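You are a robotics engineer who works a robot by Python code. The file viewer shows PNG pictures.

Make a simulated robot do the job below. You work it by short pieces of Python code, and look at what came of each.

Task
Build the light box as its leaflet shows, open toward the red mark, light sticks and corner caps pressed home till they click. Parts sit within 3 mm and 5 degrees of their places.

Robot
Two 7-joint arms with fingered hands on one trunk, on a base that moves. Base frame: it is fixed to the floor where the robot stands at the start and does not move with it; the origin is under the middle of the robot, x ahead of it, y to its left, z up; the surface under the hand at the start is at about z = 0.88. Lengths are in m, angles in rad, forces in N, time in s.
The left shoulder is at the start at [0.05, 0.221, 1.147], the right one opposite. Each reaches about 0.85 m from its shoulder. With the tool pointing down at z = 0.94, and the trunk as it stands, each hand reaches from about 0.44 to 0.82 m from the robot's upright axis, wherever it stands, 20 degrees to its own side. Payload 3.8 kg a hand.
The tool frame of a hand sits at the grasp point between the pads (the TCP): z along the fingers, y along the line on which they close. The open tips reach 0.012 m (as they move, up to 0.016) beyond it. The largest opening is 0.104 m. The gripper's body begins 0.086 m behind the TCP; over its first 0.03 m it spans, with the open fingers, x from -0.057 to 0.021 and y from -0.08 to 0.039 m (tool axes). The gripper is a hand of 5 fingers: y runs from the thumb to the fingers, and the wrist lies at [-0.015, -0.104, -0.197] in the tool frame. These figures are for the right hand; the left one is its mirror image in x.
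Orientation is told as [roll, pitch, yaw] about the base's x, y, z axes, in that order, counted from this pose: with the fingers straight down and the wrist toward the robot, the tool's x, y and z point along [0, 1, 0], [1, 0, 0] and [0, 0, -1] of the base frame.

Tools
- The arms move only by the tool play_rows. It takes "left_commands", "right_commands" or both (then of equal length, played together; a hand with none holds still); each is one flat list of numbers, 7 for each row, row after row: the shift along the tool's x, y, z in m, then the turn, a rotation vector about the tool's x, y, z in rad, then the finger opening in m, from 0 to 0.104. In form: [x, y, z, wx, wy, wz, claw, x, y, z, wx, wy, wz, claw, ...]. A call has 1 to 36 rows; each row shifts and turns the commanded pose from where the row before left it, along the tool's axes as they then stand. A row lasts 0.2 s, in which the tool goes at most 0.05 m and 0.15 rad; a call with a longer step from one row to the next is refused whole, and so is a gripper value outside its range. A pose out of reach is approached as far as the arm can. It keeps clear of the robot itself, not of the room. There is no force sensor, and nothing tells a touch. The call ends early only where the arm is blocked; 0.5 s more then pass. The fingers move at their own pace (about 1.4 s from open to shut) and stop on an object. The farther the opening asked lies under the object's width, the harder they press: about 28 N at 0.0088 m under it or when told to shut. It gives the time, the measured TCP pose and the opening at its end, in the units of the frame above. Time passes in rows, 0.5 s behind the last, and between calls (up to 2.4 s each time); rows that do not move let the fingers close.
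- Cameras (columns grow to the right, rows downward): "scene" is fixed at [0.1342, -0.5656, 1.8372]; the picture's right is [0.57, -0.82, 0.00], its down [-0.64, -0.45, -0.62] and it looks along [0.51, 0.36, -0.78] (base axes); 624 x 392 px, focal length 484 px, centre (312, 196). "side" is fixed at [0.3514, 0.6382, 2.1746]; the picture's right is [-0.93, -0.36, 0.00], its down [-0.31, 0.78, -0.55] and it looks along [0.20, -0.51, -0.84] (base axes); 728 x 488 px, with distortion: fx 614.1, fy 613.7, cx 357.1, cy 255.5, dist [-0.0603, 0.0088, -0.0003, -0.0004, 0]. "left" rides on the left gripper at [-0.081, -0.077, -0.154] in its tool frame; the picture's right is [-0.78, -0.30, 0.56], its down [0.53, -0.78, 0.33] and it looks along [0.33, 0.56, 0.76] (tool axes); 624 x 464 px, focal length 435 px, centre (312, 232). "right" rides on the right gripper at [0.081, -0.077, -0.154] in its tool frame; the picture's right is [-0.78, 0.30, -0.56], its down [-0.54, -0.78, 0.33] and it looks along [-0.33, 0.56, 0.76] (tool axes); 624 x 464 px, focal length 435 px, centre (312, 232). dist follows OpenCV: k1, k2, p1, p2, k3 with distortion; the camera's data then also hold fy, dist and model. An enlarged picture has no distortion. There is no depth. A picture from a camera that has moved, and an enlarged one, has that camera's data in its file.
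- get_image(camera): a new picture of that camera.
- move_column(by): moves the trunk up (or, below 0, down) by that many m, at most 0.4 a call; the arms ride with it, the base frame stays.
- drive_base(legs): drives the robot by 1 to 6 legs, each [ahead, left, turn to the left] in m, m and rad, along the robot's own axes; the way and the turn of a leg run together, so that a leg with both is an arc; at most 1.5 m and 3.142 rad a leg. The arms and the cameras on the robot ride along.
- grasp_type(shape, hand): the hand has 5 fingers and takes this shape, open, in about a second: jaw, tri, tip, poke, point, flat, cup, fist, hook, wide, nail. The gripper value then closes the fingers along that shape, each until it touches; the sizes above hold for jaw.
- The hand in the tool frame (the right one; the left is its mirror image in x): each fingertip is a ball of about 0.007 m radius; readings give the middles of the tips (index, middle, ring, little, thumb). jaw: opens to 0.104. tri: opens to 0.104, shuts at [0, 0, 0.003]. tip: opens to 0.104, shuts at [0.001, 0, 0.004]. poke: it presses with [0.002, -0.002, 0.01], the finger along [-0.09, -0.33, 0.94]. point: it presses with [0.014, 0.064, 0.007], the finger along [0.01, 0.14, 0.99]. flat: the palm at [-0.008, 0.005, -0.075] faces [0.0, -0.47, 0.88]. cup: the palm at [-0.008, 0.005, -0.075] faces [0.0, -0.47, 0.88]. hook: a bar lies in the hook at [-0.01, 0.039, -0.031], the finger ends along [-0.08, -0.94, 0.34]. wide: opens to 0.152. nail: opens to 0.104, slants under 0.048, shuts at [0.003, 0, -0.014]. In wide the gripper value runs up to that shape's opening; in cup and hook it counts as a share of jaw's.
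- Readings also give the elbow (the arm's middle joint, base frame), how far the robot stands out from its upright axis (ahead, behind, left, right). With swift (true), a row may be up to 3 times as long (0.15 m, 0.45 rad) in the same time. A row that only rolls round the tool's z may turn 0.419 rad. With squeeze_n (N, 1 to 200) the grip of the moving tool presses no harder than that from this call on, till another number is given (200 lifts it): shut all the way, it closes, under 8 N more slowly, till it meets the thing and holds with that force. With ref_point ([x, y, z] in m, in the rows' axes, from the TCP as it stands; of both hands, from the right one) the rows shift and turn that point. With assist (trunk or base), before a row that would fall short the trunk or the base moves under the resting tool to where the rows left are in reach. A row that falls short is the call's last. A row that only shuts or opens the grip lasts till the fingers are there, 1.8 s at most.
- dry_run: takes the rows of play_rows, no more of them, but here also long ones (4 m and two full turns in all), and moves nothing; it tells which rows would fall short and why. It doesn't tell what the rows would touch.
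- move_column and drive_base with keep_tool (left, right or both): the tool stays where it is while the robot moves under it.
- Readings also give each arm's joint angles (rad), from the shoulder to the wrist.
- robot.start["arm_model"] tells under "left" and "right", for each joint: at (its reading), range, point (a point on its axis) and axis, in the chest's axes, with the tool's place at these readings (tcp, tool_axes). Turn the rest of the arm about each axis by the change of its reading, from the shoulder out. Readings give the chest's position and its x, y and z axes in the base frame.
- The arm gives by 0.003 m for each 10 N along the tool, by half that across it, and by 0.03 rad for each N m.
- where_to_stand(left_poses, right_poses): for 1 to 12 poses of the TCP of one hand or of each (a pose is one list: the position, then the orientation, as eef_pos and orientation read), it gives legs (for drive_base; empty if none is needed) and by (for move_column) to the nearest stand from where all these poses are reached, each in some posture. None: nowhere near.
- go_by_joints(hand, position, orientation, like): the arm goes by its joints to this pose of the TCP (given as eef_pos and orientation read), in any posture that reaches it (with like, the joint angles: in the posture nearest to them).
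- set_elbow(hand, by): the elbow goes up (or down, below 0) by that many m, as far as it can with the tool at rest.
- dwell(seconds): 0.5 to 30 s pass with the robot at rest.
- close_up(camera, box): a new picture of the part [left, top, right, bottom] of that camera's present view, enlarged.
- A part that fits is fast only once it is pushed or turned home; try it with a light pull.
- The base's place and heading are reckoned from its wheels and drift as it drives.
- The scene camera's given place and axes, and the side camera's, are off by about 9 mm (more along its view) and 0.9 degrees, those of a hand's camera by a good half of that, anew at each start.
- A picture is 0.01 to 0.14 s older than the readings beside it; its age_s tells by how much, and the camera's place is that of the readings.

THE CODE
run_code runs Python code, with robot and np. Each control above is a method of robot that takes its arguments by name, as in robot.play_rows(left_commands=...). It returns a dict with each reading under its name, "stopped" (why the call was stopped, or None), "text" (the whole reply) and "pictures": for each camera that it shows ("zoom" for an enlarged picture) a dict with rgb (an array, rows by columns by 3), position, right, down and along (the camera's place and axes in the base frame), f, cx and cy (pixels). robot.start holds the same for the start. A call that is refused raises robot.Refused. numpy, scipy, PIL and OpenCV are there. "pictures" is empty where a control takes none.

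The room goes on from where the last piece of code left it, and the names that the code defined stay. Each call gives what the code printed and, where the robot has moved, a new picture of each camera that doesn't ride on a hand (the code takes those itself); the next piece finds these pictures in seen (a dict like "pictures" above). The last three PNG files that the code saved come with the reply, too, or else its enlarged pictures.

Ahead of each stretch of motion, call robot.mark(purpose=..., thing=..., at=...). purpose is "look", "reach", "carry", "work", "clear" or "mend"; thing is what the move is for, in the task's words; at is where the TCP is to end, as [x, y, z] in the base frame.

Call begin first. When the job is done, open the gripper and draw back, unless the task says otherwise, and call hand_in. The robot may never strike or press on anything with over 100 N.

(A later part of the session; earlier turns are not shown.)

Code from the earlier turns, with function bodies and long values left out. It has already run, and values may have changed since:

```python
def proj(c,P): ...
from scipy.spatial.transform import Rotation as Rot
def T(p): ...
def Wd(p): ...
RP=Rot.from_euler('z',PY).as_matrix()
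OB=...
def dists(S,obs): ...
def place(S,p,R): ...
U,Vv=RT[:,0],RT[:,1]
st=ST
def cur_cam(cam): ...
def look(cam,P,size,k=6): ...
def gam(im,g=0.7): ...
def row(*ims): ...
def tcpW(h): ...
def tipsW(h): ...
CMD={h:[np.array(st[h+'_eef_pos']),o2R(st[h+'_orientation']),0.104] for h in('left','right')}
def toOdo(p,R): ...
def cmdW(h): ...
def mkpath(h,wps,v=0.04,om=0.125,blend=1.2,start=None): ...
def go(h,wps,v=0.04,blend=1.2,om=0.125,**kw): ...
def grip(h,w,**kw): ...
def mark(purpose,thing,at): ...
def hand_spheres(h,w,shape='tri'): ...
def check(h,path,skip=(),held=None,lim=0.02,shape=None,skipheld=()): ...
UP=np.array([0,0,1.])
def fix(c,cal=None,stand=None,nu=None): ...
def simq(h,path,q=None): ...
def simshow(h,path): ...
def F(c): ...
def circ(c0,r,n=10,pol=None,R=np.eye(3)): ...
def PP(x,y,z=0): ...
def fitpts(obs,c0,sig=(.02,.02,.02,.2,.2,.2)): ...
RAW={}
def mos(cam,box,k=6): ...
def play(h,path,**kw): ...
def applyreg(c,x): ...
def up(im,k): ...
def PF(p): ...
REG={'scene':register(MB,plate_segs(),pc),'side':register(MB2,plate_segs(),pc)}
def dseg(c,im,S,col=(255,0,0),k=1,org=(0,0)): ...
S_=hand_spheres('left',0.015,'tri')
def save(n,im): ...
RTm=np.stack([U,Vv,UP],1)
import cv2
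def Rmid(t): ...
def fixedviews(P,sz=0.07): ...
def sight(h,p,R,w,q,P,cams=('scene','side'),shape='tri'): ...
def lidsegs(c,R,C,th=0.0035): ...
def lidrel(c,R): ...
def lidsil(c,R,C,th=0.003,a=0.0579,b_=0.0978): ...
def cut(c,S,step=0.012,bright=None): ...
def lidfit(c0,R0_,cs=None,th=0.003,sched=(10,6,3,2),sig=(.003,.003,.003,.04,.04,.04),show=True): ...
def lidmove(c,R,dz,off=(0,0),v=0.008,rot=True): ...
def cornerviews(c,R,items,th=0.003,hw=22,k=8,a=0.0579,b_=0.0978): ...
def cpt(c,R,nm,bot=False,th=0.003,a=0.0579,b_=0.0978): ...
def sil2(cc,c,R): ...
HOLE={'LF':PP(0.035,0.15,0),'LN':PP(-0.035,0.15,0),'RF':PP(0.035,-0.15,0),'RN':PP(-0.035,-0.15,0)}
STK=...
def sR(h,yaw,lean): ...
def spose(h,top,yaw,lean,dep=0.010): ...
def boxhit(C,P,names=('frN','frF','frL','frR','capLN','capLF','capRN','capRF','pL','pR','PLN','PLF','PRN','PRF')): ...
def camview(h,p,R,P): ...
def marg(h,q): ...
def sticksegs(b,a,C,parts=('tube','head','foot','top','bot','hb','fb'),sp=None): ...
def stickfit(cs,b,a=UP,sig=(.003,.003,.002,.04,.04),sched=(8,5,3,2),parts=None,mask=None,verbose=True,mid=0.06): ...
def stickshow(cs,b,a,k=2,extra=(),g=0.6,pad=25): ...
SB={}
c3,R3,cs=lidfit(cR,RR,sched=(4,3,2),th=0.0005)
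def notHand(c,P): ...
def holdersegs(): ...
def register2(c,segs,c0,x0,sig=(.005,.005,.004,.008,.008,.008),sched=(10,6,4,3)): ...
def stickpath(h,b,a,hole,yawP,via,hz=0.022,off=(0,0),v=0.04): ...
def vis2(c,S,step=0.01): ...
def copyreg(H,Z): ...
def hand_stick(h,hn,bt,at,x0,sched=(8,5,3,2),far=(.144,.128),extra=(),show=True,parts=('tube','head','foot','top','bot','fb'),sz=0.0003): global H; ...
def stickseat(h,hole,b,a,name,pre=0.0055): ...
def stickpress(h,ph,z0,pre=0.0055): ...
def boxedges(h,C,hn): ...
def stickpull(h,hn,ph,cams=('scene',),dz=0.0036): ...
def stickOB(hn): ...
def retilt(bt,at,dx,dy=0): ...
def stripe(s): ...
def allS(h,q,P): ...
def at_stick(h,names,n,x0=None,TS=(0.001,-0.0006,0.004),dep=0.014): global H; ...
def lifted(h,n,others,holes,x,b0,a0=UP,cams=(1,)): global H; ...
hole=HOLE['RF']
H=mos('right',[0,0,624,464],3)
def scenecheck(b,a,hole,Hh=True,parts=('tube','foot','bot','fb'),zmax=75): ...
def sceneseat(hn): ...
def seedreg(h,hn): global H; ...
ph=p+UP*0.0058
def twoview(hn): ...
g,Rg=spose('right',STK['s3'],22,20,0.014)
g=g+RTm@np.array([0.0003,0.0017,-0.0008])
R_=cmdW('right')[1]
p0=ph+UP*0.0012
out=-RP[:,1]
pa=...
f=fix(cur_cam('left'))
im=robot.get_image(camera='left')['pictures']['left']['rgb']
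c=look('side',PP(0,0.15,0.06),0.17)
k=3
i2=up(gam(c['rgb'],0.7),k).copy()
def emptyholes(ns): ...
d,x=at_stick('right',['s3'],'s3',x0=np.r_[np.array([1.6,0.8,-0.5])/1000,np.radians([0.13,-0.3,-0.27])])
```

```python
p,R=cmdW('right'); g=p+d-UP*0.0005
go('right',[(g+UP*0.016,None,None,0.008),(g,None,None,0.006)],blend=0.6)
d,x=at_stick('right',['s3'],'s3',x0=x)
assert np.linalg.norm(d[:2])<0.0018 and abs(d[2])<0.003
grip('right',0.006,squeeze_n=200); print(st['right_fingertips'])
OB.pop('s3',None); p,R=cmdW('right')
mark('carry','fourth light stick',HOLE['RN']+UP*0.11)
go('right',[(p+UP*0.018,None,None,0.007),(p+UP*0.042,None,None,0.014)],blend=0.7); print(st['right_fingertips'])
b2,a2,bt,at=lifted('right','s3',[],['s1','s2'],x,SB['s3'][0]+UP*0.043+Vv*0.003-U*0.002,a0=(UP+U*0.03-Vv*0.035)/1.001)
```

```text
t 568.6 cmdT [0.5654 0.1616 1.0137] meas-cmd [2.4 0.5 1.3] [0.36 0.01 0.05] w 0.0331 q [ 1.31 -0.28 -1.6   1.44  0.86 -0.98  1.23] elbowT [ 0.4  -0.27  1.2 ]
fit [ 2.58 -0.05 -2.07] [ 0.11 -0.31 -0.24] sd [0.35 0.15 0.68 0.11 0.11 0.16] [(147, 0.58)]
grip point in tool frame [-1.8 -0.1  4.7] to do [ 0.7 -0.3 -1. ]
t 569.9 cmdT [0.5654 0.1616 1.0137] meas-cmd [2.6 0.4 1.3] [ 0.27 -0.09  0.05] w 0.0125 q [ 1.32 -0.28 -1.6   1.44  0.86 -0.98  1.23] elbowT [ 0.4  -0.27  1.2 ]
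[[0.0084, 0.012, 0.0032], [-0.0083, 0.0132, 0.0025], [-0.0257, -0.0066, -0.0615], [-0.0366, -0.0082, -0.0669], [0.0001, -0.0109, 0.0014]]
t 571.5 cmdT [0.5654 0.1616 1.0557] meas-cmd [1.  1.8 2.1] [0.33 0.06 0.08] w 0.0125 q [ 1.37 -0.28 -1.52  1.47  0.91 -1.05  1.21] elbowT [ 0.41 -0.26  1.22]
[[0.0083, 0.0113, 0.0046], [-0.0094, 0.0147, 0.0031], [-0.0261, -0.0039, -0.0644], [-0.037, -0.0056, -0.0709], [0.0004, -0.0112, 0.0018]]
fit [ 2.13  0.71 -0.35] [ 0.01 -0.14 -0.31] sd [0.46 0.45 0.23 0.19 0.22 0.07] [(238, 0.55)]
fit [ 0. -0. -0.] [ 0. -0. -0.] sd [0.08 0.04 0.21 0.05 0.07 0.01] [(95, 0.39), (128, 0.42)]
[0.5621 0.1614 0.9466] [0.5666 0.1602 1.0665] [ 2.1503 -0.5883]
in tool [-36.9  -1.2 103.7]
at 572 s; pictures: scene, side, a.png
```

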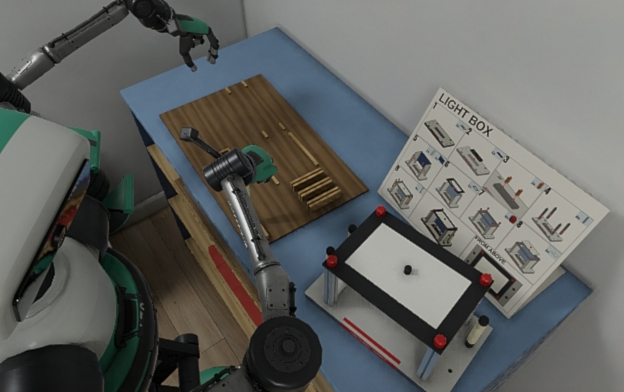

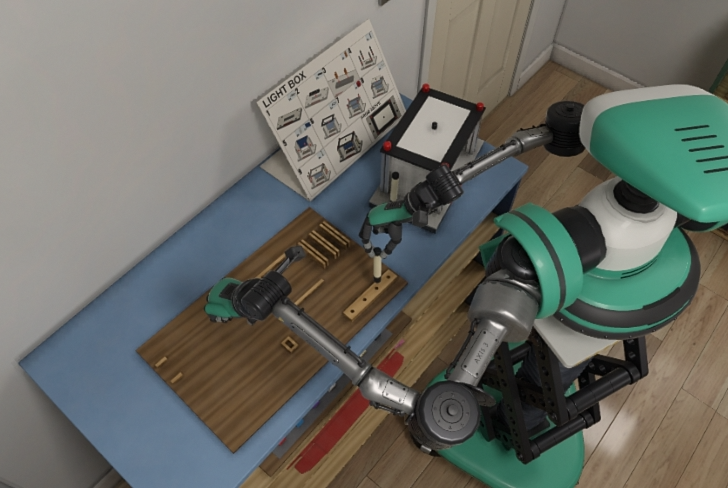

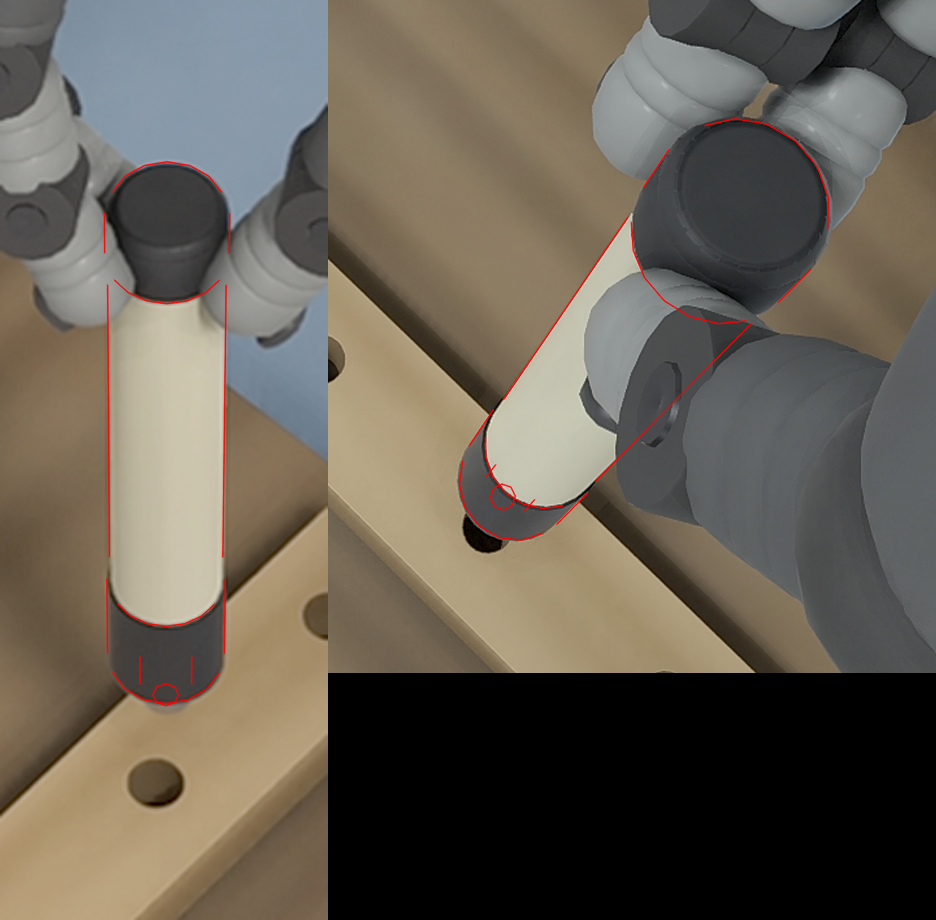

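```python
via=[([0.548,0.06,1.085],0.1),([0.533,-0.11,1.11],0.3),([0.582,-0.31,1.11],0.6),([0.632,-0.402,1.09],0.9)]
pa,bl,al,held=stickpath('right',b2,a2,HOLE['RN'],17,via,off=(-1,-2),v=0.042,hz=0.023)
check('right',pa,held=held,lim=0.03); simshow('right',pa); o=simq('right',pa)
print(sight('right',pa[-1][0],pa[-1][1],0.012,o[-1][0],HOLE['RN']+UP*0.005))
S_=np.vstack([place(np.vstack([held,hand_spheres('right',0.012,'tri')]),p_,R_) for p_,R_,w_ in pa[2:-3]]); dm=min(dists(S_,OB).values()); print(dm); assert dm>0.02
play('right',pa); print(st['right_fingertips'])
hole=HOLE['RN']; H=mos('right',[0,0,624,464],3); p,R=tcpW('right')
im=dseg(H,gam(H['rgb'],0.7).copy(),sticksegs(p+R@bt,R@at,fix(H)['position']))
dseg(H,im,circ(hole,0.0045,12)+boxedges('right',fix(H)['position'],'RN'),(0,255,0))
save('b.png',cv2.resize(im,None,fx=0.75,fy=0.75,interpolation=cv2.INTER_AREA))
c=look('scene',hole+UP*0.07,0.16); applyreg(c,REG['scene']); save('a.png',stickshow([c],p+R@bt,R@at,k=2.5,extra=circ(hole,0.0045,16)))
```

```text
22 rows; near: {'held-holder': (29.3, 0), 'capRN': (24.4, 21), 'PRN': (23.3, 21), 'frR': (12.0, 21), 'frN': (18.7, 21), 'held-plate': (10.0, 21), 'pR': (19.3, 21), 'held-frR': (18.0, 21), 'held-frN': (22.6, 21), 'held-pR': (26.0, 21)}
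sim: err 0.0 arm near {} end q [ 1.31  0.64 -1.27  1.23  1.7  -0.96 -0.11] margins [1.56 0.13 1.04 0.36 1.11 0.88 1.77] elbow end [ 0.299 -0.506  1.215]
{'scene': 21.7, 'side': 77.7}
0.01711773316520944
Traceback (most recent call last):
  File "code378", line 5, in <module>
    S_=np.vstack([place(np.vstack([held,hand_spheres('right',0.012,'tri')]),p_,R_) for p_,R_,w_ in pa[2:-3]]); dm=min(dists(S_,OB).values()); print(dm); assert dm>0.02
                                                                                                                                                                ^^^^^^^
AssertionError
at 572 s; pictures: none, as the robot has not moved
```

```python
for i,(p_,R_,w_) in enumerate(pa):
    dd=dists(place(np.vstack([held,hand_spheres('right',0.012,'tri')]),p_,R_),OB); k=min(dd,key=dd.get); print(i,k,round(dd[k]*1000),end=' | ')
```

```text
0 holder 29 | 1 holder 36 | 2 holder 47 | 3 holder 70 | 4 capLN 81 | 5 capLN 52 | 6 capLN 42 | 7 capLN 36 | 8 capLN 41 | 9 frN 45 | 10 frN 46 | 11 frN 47 | 12 frN 47 | 13 capRN 33 | 14 capRN 27 | 15 frR 29 | 16 frR 33 | 17 plate 25 | 18 plate 17 | 19 plate 13 | 20 plate 10 | 21 plate 10 |
at 572 s; pictures: none, as the robot has not moved
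```

```python
play('right',pa); print(st['right_fingertips'])
hole=HOLE['RN']; H=mos('right',[0,0,624,464],3); p,R=tcpW('right')
im=dseg(H,gam(H['rgb'],0.7).copy(),sticksegs(p+R@bt,R@at,fix(H)['position']))
dseg(H,im,circ(hole,0.0045,12)+boxedges('right',fix(H)['position'],'RN'),(0,255,0))
save('b.png',cv2.resize(im,None,fx=0.75,fy=0.75,interpolation=cv2.INTER_AREA))
c=look('scene',hole+UP*0.07,0.16); applyreg(c,REG['scene']); save('a.png',stickshow([c],p+R@bt,R@at,k=2.5,extra=circ(hole,0.0045,16)))
```

```text
t 576.1 cmdT [ 0.7093 -0.3626  1.0402] meas-cmd [ 4.4  0.4 -0.2] [0.29 0.02 0.19] w 0.013 q [ 1.33  0.63 -1.29  1.22  1.72 -0.96 -0.12] elbowT [ 0.31 -0.51  1.22]
[[0.0091, 0.01, 0.0032], [-0.0085, 0.0133, 0.003], [-0.0261, -0.0039, -0.0644], [-0.037, -0.0056, -0.0709], [-0.0002, -0.0108, 0.0015]]
at 576 s; pictures: scene, side, b.png, a.png
```

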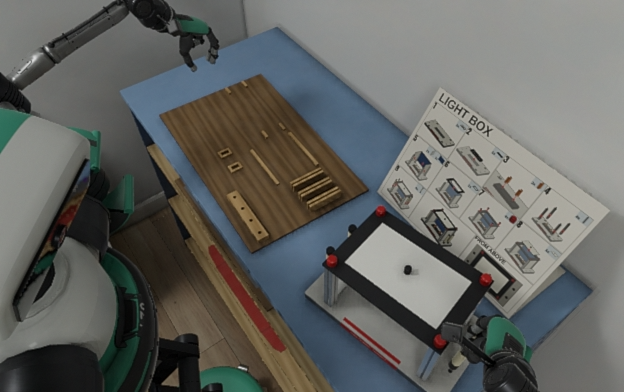

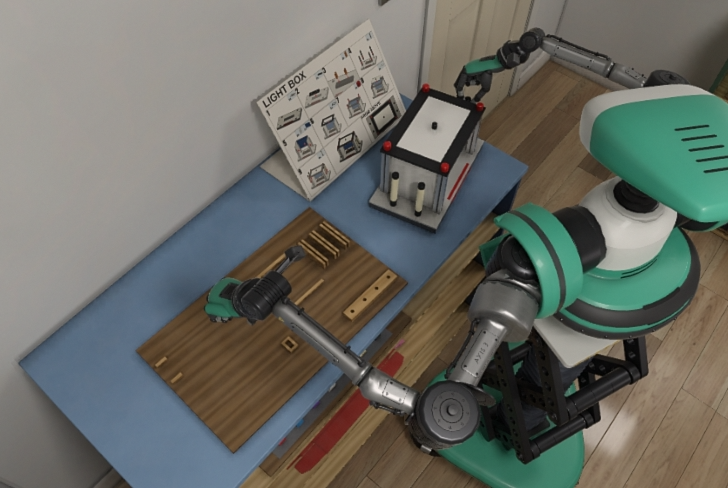

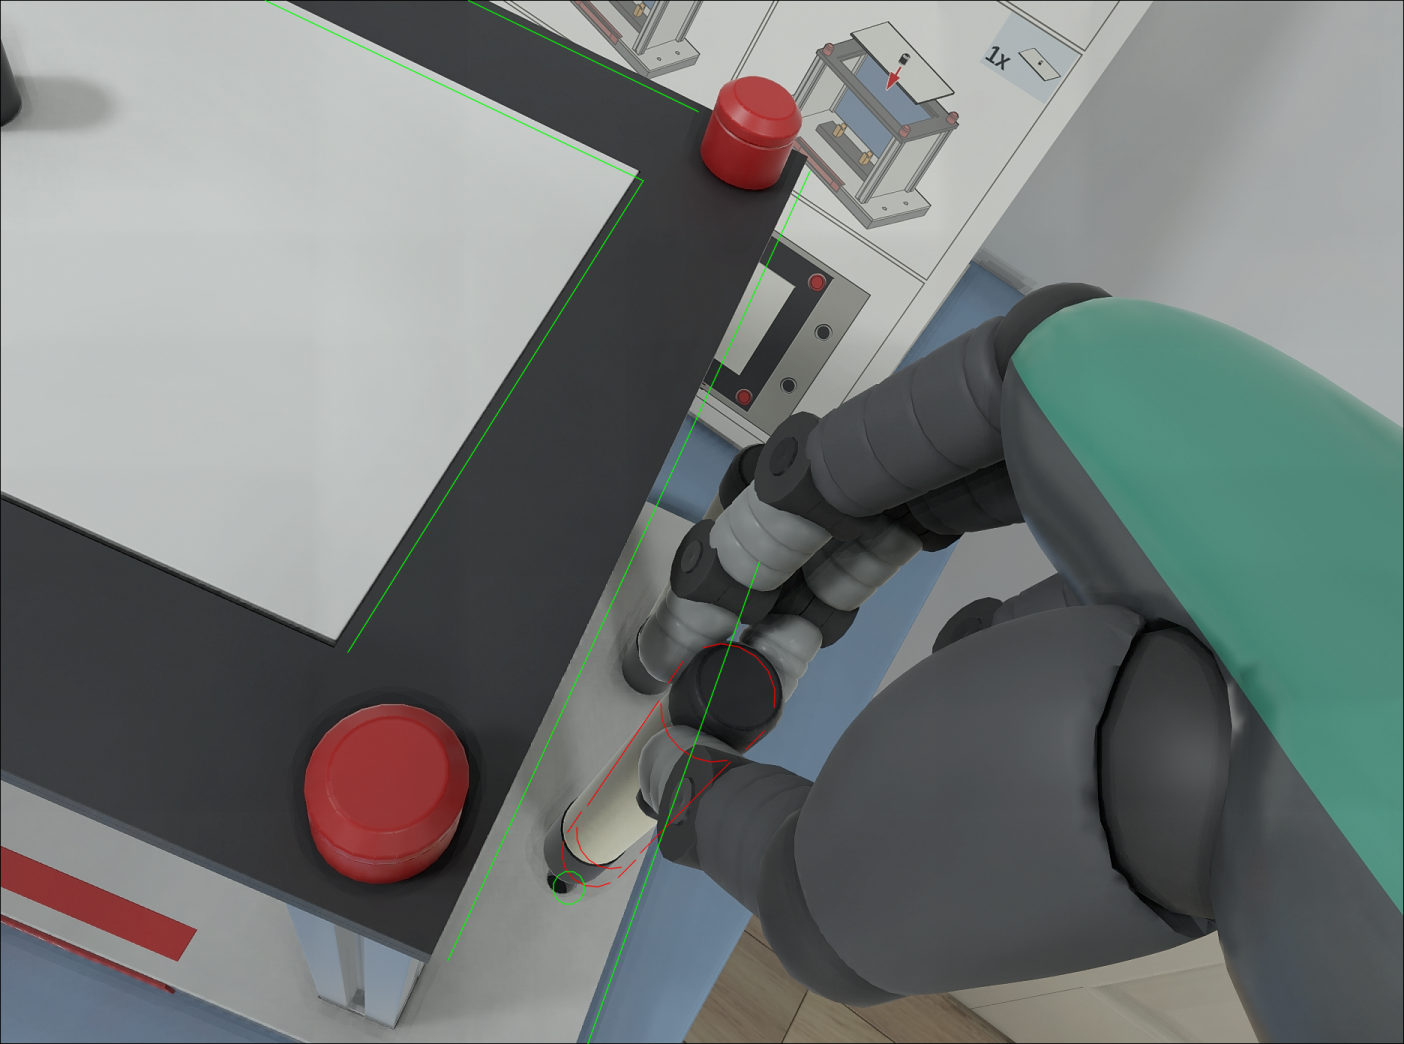

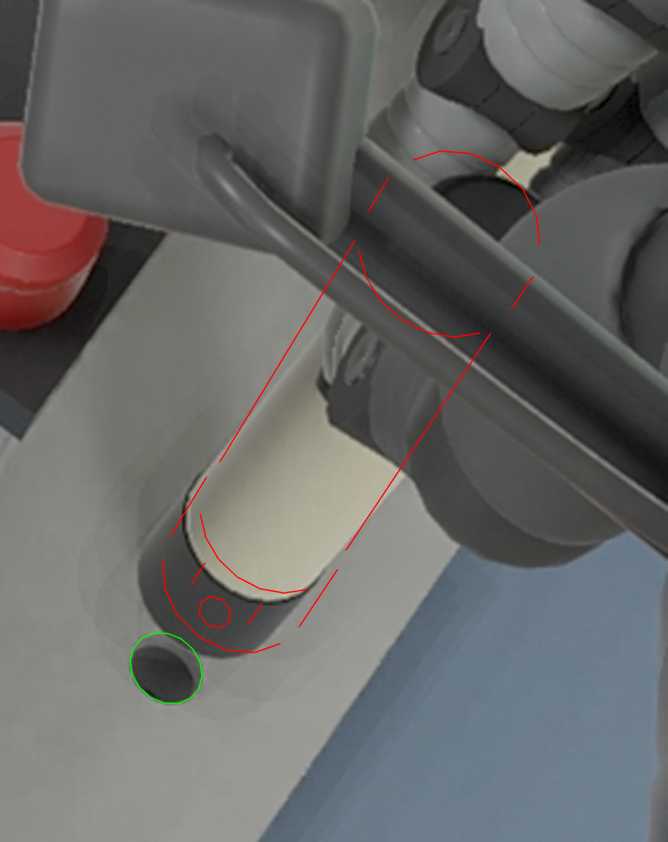

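```python
print(H.keys(), H['rgb'].shape)
print(T(cmdW('right')[0]), T(tcpW('right')[0]))
```

```text
dict_keys(['position', 'right', 'down', 'along', 'f', 'cx', 'cy', 'rgb', 'cam', 'stand', 'st', '_Rc', 'nu']) (1392, 1872, 3)
[ 0.7093 -0.3626  1.0402] [ 0.7134 -0.3607  1.04  ]
at 576 s; pictures: none, as the robot has not moved
```

```python
hole=HOLE['RN']
H.pop('_f',None)
k=1/0.75
xg2=fitpts([(H,cpt(c3,R3,'FR',a=.0576,b_=.0976),np.array([639,171])*k),(H,cpt(c3,R3,'NR',a=.0576,b_=.0976),np.array([335,641])*k),(H,hole,np.array([562,879])*k)],hole,sig=(.003,)*6)
print(xg2)
bt_,at_=retilt(bt,at,0.0045,0.001)
b,a,bt2,at2,xh=hand_stick('right','RN',bt_,at_,xg2,sched=(16,10,6,3,2),far=None,extra=stripe(-1),sz=0.00008)
print(xh)
b4,a4=scenecheck(b,a,hole)
```

```text
res [-0.9 -0.2  0.5 -0.3  0.3  0.9] sd [0.23 0.19 0.27 0.08 0.07 0.08]
[ 0.0014  0.0024  0.0006  0.0031 -0.0055 -0.0043]
fit [2.19 2.59 0.04] [ 0.28 -0.37 -0.11] sd [0.04 0.03 0.04 0.01 0.07 0.02] [(418, 0.18)]
foot [ 2.75  1.12 21.91] pin tip [2.52 1.69 9.93] tilt [ 1.13 -2.73] in tool [-32.2  -1.9 105.1]
[ 0.0022  0.0026  0.      0.0049 -0.0065 -0.0019]
scene at that height [ 2.58  1.49 10.93]
joint tip [ 2.65  1.58 10.44] [ 1.2  -2.74]
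at 576 s; pictures: a.png, b.png
```

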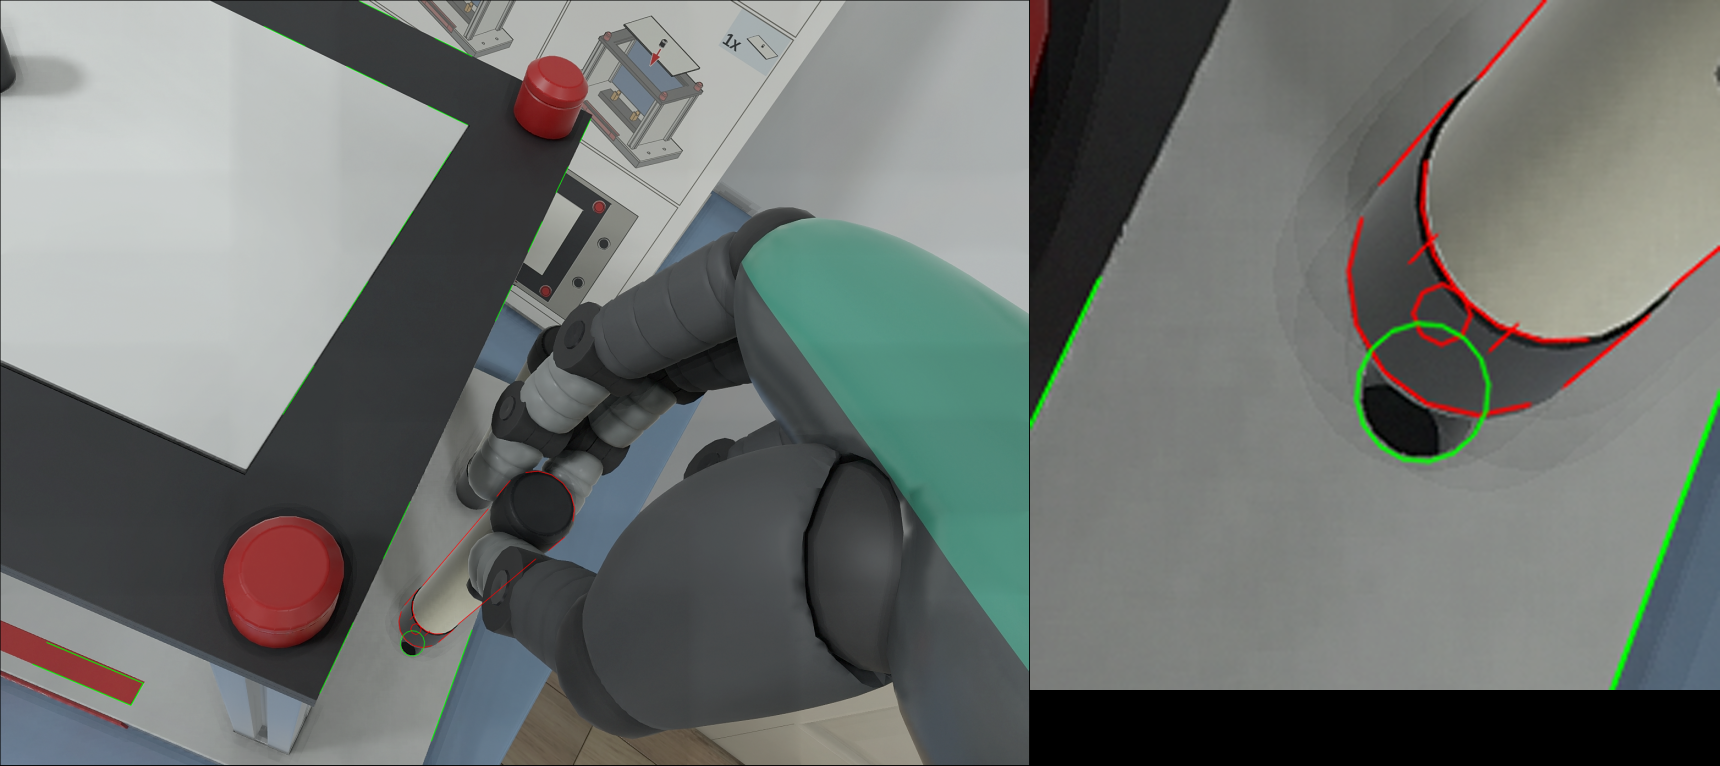

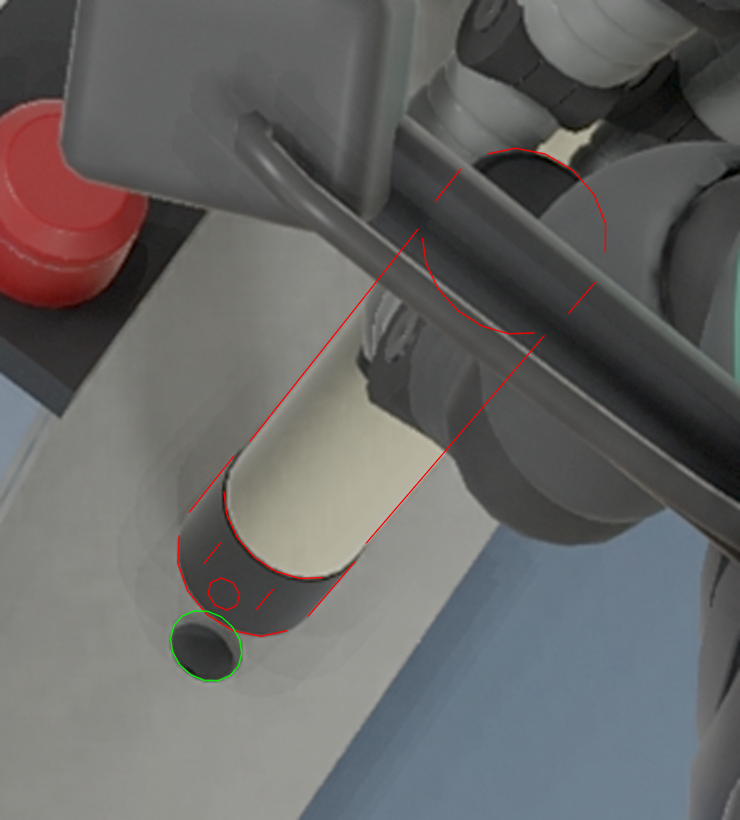

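```python
bt,at=bt2,at2
p,R=cmdW('right'); pm,Rm=tcpW('right')
tip=b4-a4*0.011
for ty in (-2.7,-1.3,0):
    ad=RP@np.array([0,np.radians(ty),1]); ad/=np.linalg.norm(ad)
    M=Rot.align_vectors([ad],[a4])[0].as_matrix()
    tg=hole+UP*0.0028
    p1=tg+M@(pm-tip); R1=M@Rm
    print(ty,(RP.T@(p1-pm)*1000).round(1))
    check('right',[(p1,R1,0.018),(p1-UP*0.0138,R1,0.018),(p1-UP*0.017,R1,0.018),(p1-UP*0.0138,R1,0.032)],skip=('stRN',),lim=0.015)
print(CMD['right'][2], st['right_grip_width'], RAW['right'][0][2]-cmdW('right')[0][2])
```

```text
-2.7 [-5.2 -1.5 -7.7]
4 rows; near: {'frR': (14.1, 0)}
-1.3 [-5.2  1.5 -7.7]
4 rows; near: {'frR': (10.8, 0)}
0 [-5.2  4.2 -7.7]
4 rows; near: {'frR': (7.5, 0), 'frN': (13.6, 0), 'pR': (13.9, 3), 'PRN': (13.4, 3)}
0.005999999999999999 0.013 -1.2594760539312737
at 576 s; pictures: none, as the robot has not moved
```

```python
ad=RP@np.array([0,np.radians(-1.0),1]); ad/=np.linalg.norm(ad)
M=Rot.align_vectors([ad],[a4])[0].as_matrix(); tg=hole+UP*0.0030
p1=tg+M@(p-tip); R1=M@R
mark('carry','fourth light stick',p1)
go('right',[(p1,R1,None,0.003)],blend=0.6,om=0.03)
b,a,bt,at,xh=hand_stick('right','RN',bt,at,xh,sched=(10,6,3,2),far=None,extra=stripe(-1),sz=0.00008)
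print(xh)
b4,a4=scenecheck(b,a,hole)
```

```text
t 577.5 cmdT [ 0.7038 -0.3619  1.0327] meas-cmd [ 3.5  0.7 -1.1] [ 0.36 -0.04  0.18] w 0.013 q [ 1.31  0.67 -1.3   1.29  1.69 -0.91 -0.1 ] elbowT [ 0.3  -0.51  1.21]
fit [ 1.87  1.43 -0.51] [ 0.14 -0.3  -0.09] sd [0.05 0.03 0.05 0.02 0.09 0.02] [(356, 0.17)]
foot [-0.9   1.39 13.99] pin tip [-0.87  1.66  1.99] tilt [-0.17 -1.26] in tool [-32.1  -2.  105.2]
[ 0.0019  0.0014 -0.0005  0.0024 -0.0052 -0.0016]
scene at that height [-0.8   1.72  2.99]
joint tip [-0.8   1.66  2.72] [-0.12 -1.31]
at 577 s; pictures: scene, side, a.png, b.png
```

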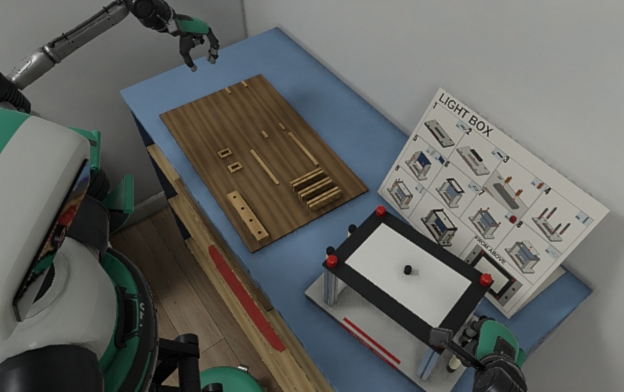

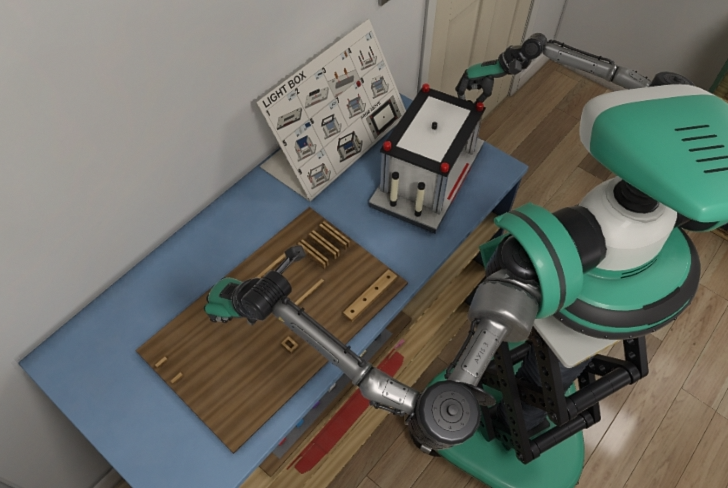

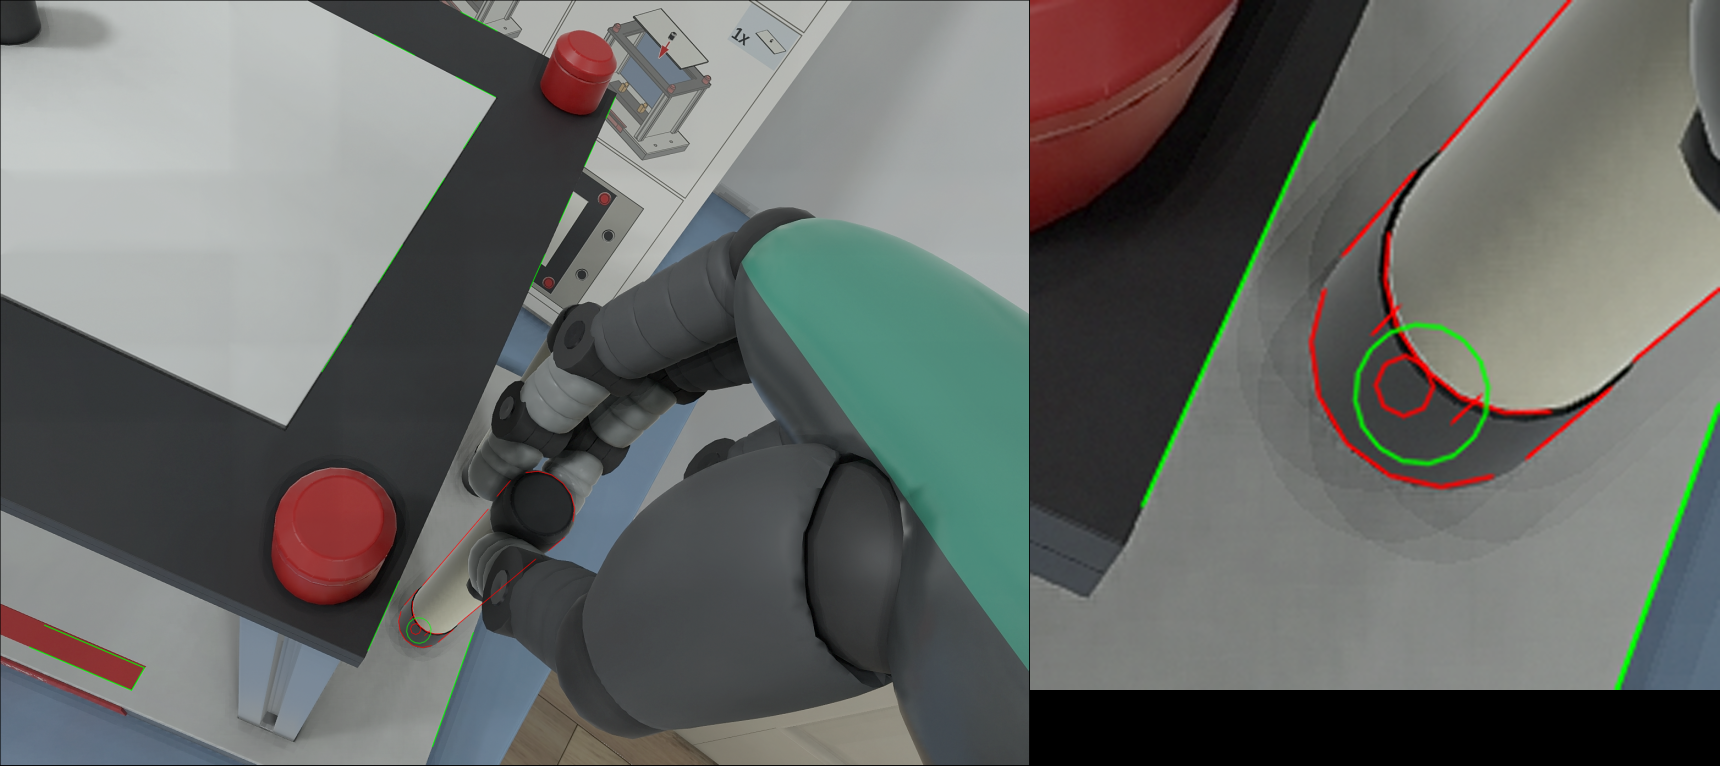

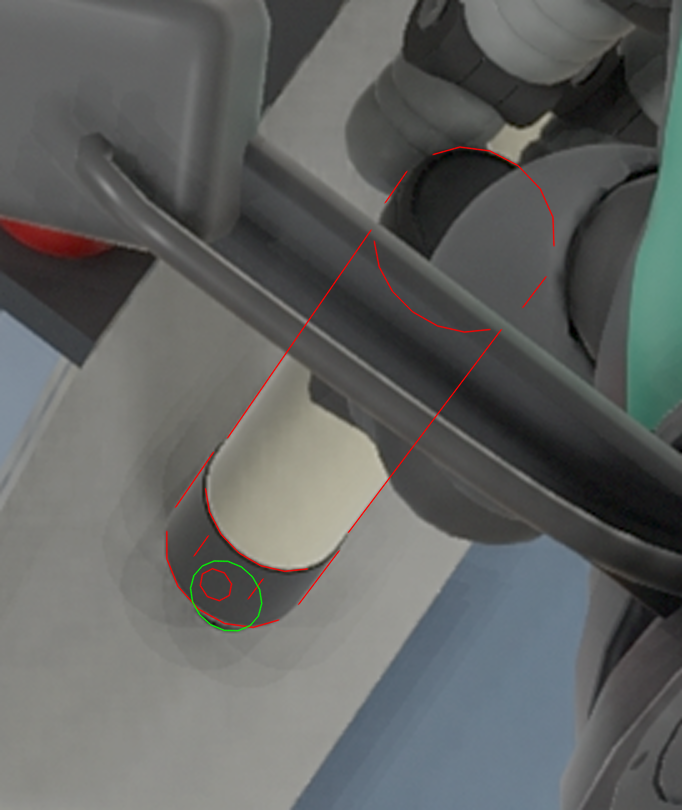

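```python
p,R=cmdW('right')
p1=p+RP@np.array([0.0010,-0.0018,-0.0005])
mark('carry','fourth light stick',p1)
go('right',[(p1,None,None,0.002)],blend=0.4)
b,a,bt,at,xh=hand_stick('right','RN',bt,at,xh,sched=(10,6,3,2),far=None,extra=stripe(-1),sz=0.00008)
b4,a4=scenecheck(b,a,hole)
```

```text
t 578.3 cmdT [ 0.7052 -0.3634  1.0322] meas-cmd [ 3.7 -0.4 -0.9] [0.48 0.01 0.22] w 0.0129 q [ 1.31  0.66 -1.3   1.27  1.69 -0.91 -0.1 ] elbowT [ 0.3  -0.51  1.21]
fit [ 1.24  0.61 -0.15] [ 0.22 -0.3  -0.11] sd [0.04 0.03 0.05 0.01 0.09 0.02] [(381, 0.14)]
foot [ 1.08  1.94 13.43] pin tip [1.27 2.43 1.44] tilt [-0.88 -2.31] in tool [-29.9  -1.6 105.8]
scene at that height [1.03 3.35 2.44]
joint tip [1.1  2.44 3.07] [-0.98 -2.26]
at 578 s; pictures: scene, side, a.png, b.png
```

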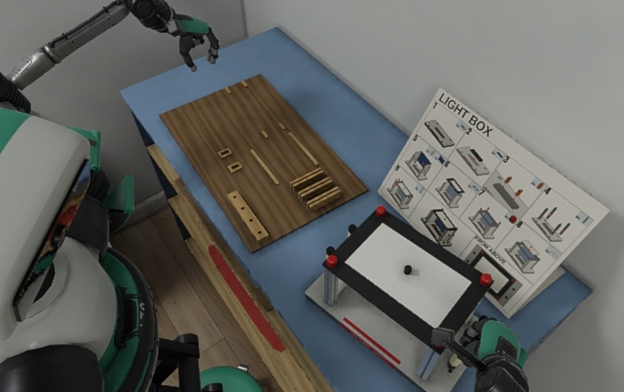

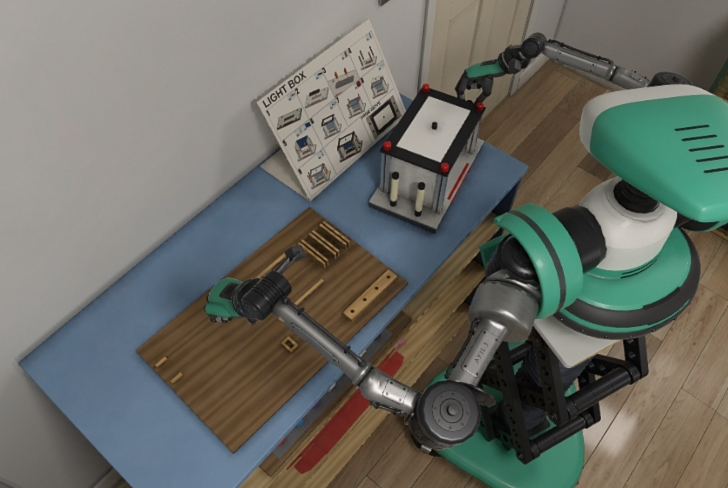

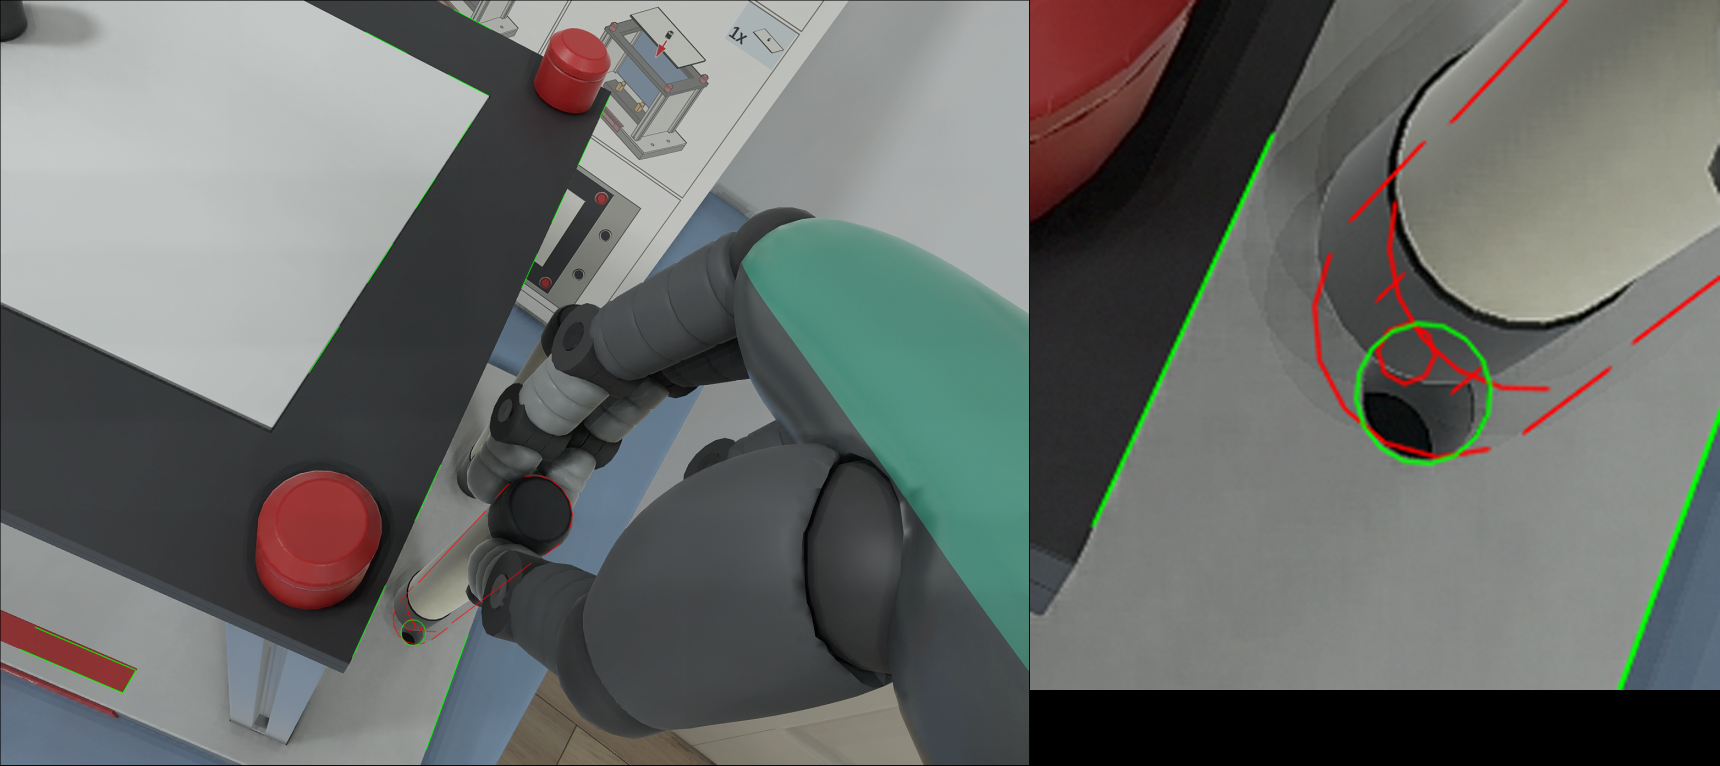

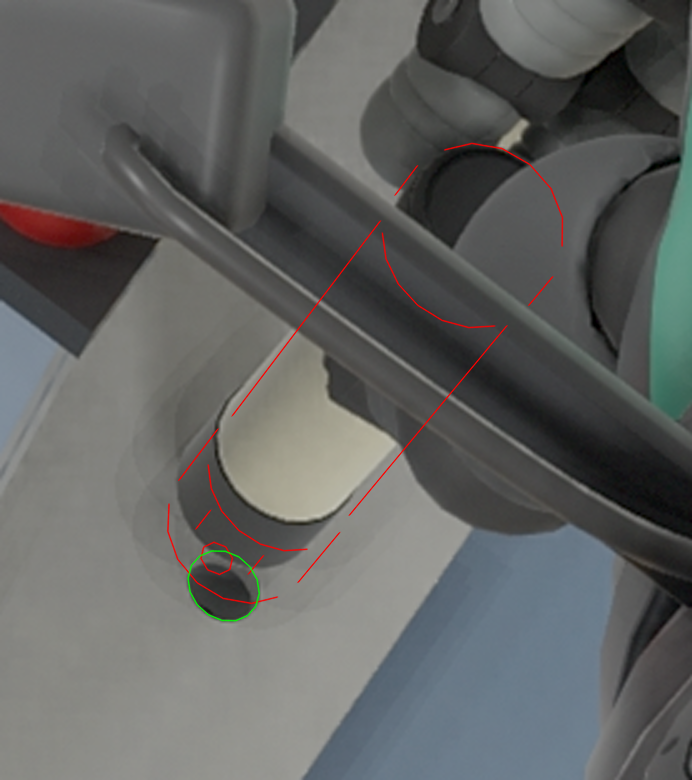

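```python
bt_,at_=retilt(bt,at,0.004,0.003)
b,a,bt2,at2,xh=hand_stick('right','RN',bt_,at_,xh,sched=(10,6,3,2),far=None,extra=stripe(-1),sz=0.00008)
b4,a4=scenecheck(b,a,hole)
print(tipsW('right') if False else st['right_grip_width'])
print({k:v for k,v in st.items() if 'right' in k and 'tip' in k})
```

```text
fit [ 1.24  0.61 -0.15] [ 0.22 -0.3  -0.11] sd [0.04 0.03 0.05 0.02 0.09 0.02] [(381, 0.14)]
foot [ 5.69  3.61 13.68] pin tip [6.36 4.27 1.71] tilt [-3.21 -3.19] in tool [-28.4   3.  106.2]
scene at that height [6.41 4.12 2.71]
joint tip [6.56 4.21 1.81] [-3.09 -3.29]
0.0129
{'right_fingertips': [[0.0093, 0.0088, 0.0038], [-0.0077, 0.0129, 0.0028], [-0.0243, -0.0044, -0.0664], [-0.037, -0.0056, -0.0709], [-0.0004, -0.0118, 0.002]]}
at 578 s; pictures: a.png, b.png
```

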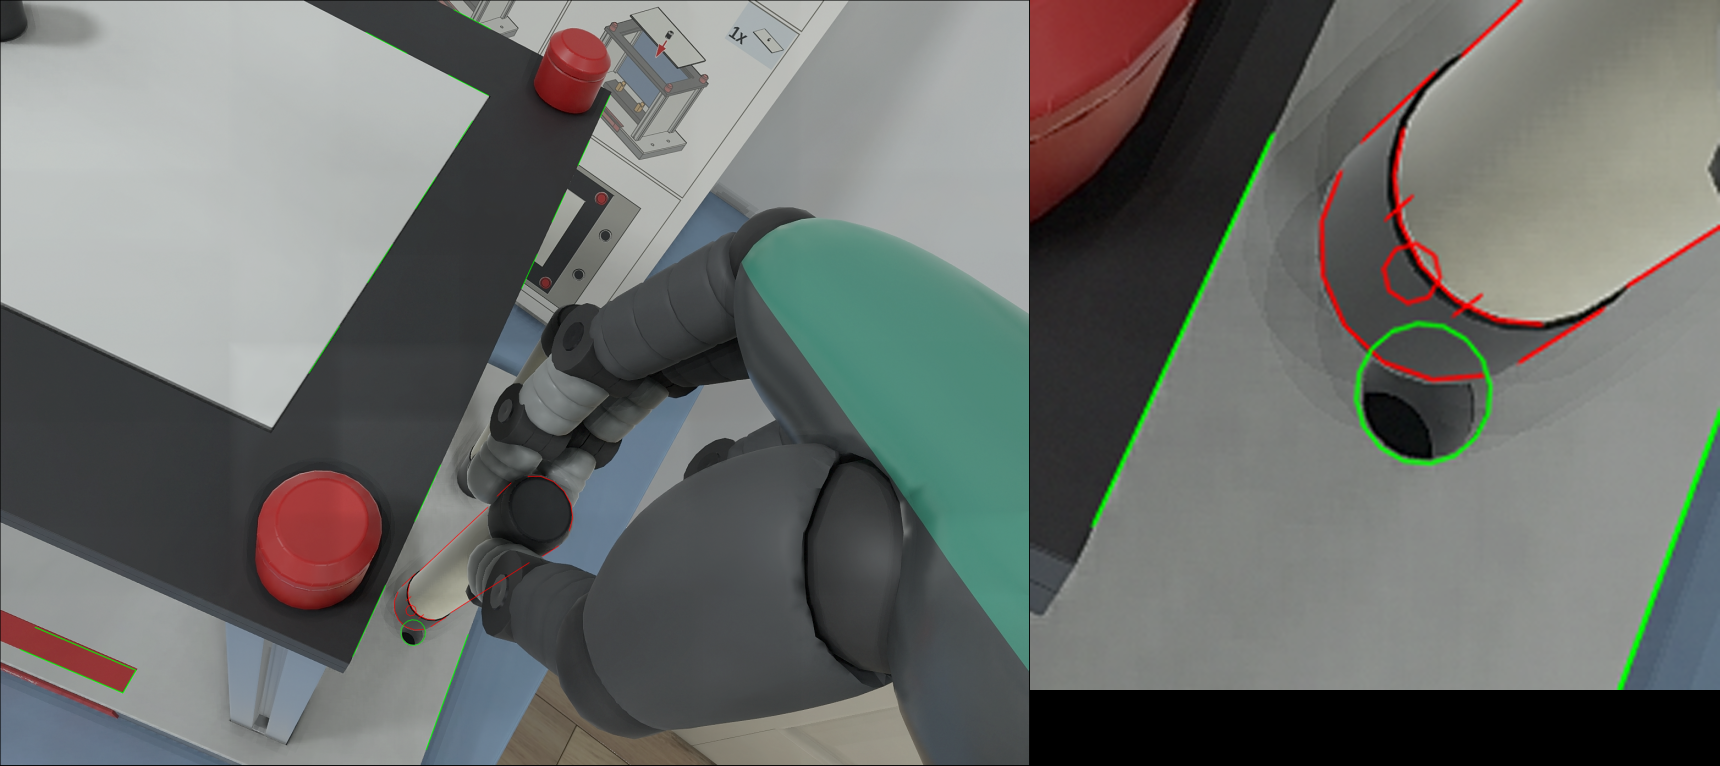

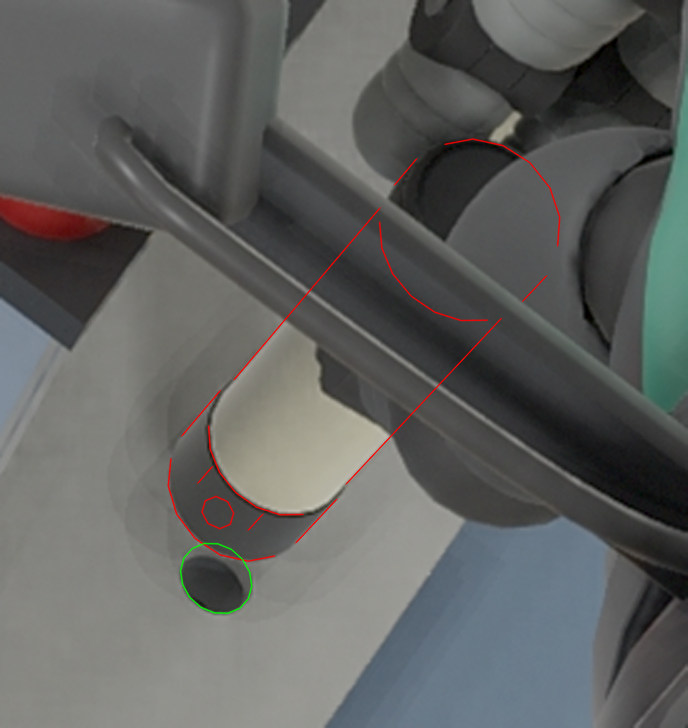

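```python
bt,at=bt2,at2
tp=np.array(st['right_fingertips'])
for i in (0,1,4):
    s_=(tp[i]-bt)@at; d=tp[i]-(bt+at*s_); print(i,round(s_*1000,1),(d*1000).round(1),round(np.linalg.norm(d)*1000,1))
print(bt,at)
p,R=cmdW('right'); pm,Rm=tcpW('right')
tip=b4-a4*0.011
for tx,ty in ((-3.1,-3.3),(-1.5,-1.8),(-1,-1.3),(0,0)):
    ad=RP@np.array([np.radians(tx),np.radians(ty),1]); ad/=np.linalg.norm(ad)
    M=Rot.align_vectors([ad],[a4])[0].as_matrix()
    tg=hole+UP*0.0025
    p1=tg+M@(pm-tip); R1=M@Rm
    print(tx,ty,(RP.T@(p1-pm)*1000).round(1))
    check('right',[(p1,R1,0.018),(p1-UP*0.0138,R1,0.018),(p1-UP*0.017,R1,0.018),(p1-UP*0.0138,R1,0.032)],skip=('stRN',),lim=0.015)
```

```text
0 108.4 [11.7  7.1  2.8] 14.0
1 105.3 [-4.6 11.2 -1.3] 12.1
4 108.1 [  2.1 -13.5   0.7] 13.7
[-0.0284  0.003   0.1062] [ 0.24   -0.0123 -0.9707]
-3.1 -3.3 [-6.5 -4.2  0.7]
4 rows; near: {}
-1.5 -1.8 [-3.2 -1.   0.9]
4 rows; near: {'frR': (13.2, 0)}
-1 -1.3 [-2.1  0.   1. ]
4 rows; near: {'frR': (11.9, 0)}
0 0 [0.  2.8 1. ]
4 rows; near: {'frR': (8.8, 0), 'frN': (14.5, 0)}
at 578 s; pictures: none, as the robot has not moved
```

```python
def torows(h,path):
    p,R,wl=CMD[h]; out=[]
    for pw,Rw,w in path:
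        if abs(w-wl)<1e-7: w=wl
        p1,R1=toOdo(pw,Rw); out+=list(R.T@(p1-p))+list(Rot.from_matrix(R.T@R1).as_rotvec())+[w]; p,R,wl=p1,R1,w
    return [float(a) for a in out],[p,R,wl]
ad=RP@np.array([np.radians(-1.0),np.radians(-1.3),1]); ad/=np.linalg.norm(ad)
M=Rot.align_vectors([ad],[a4])[0].as_matrix(); tg=hole+UP*0.0024
p1=tg+M@(p-tip); R1=M@R
mark('carry','fourth light stick',p1)
go('right',[(p1,R1,None,0.003)],blend=0.6,om=0.03)
b,a,bt,at,xh=hand_stick('right','RN',bt,at,xh,sched=(10,6,3,2),far=None,extra=stripe(-1),sz=0.00008)
b4,a4=scenecheck(b,a,hole)
```

```text
t 579.4 cmdT [ 0.7032 -0.3639  1.0332] meas-cmd [ 4.2  0.5 -0.8] [0.26 0.18 0.18] w 0.0131 q [ 1.34  0.65 -1.32  1.28  1.65 -0.94 -0.06] elbowT [ 0.3  -0.51  1.22]
fit [ 1.7   1.74 -0.5 ] [ 0.28 -0.18 -0.06] sd [0.05 0.03 0.06 0.02 0.13 0.02] [(357, 0.18)]
foot [-0.15 -1.23 14.83] pin tip [ 0.17 -1.02  2.83] tilt [-1.53 -1.04] in tool [-28.8   3.4 106.1]
scene at that height [ 1.31 -1.48  3.83]
joint tip [ 0.18 -1.06  3.63] [-1.5  -1.06]
at 579 s; pictures: scene, side, a.png, b.png
```

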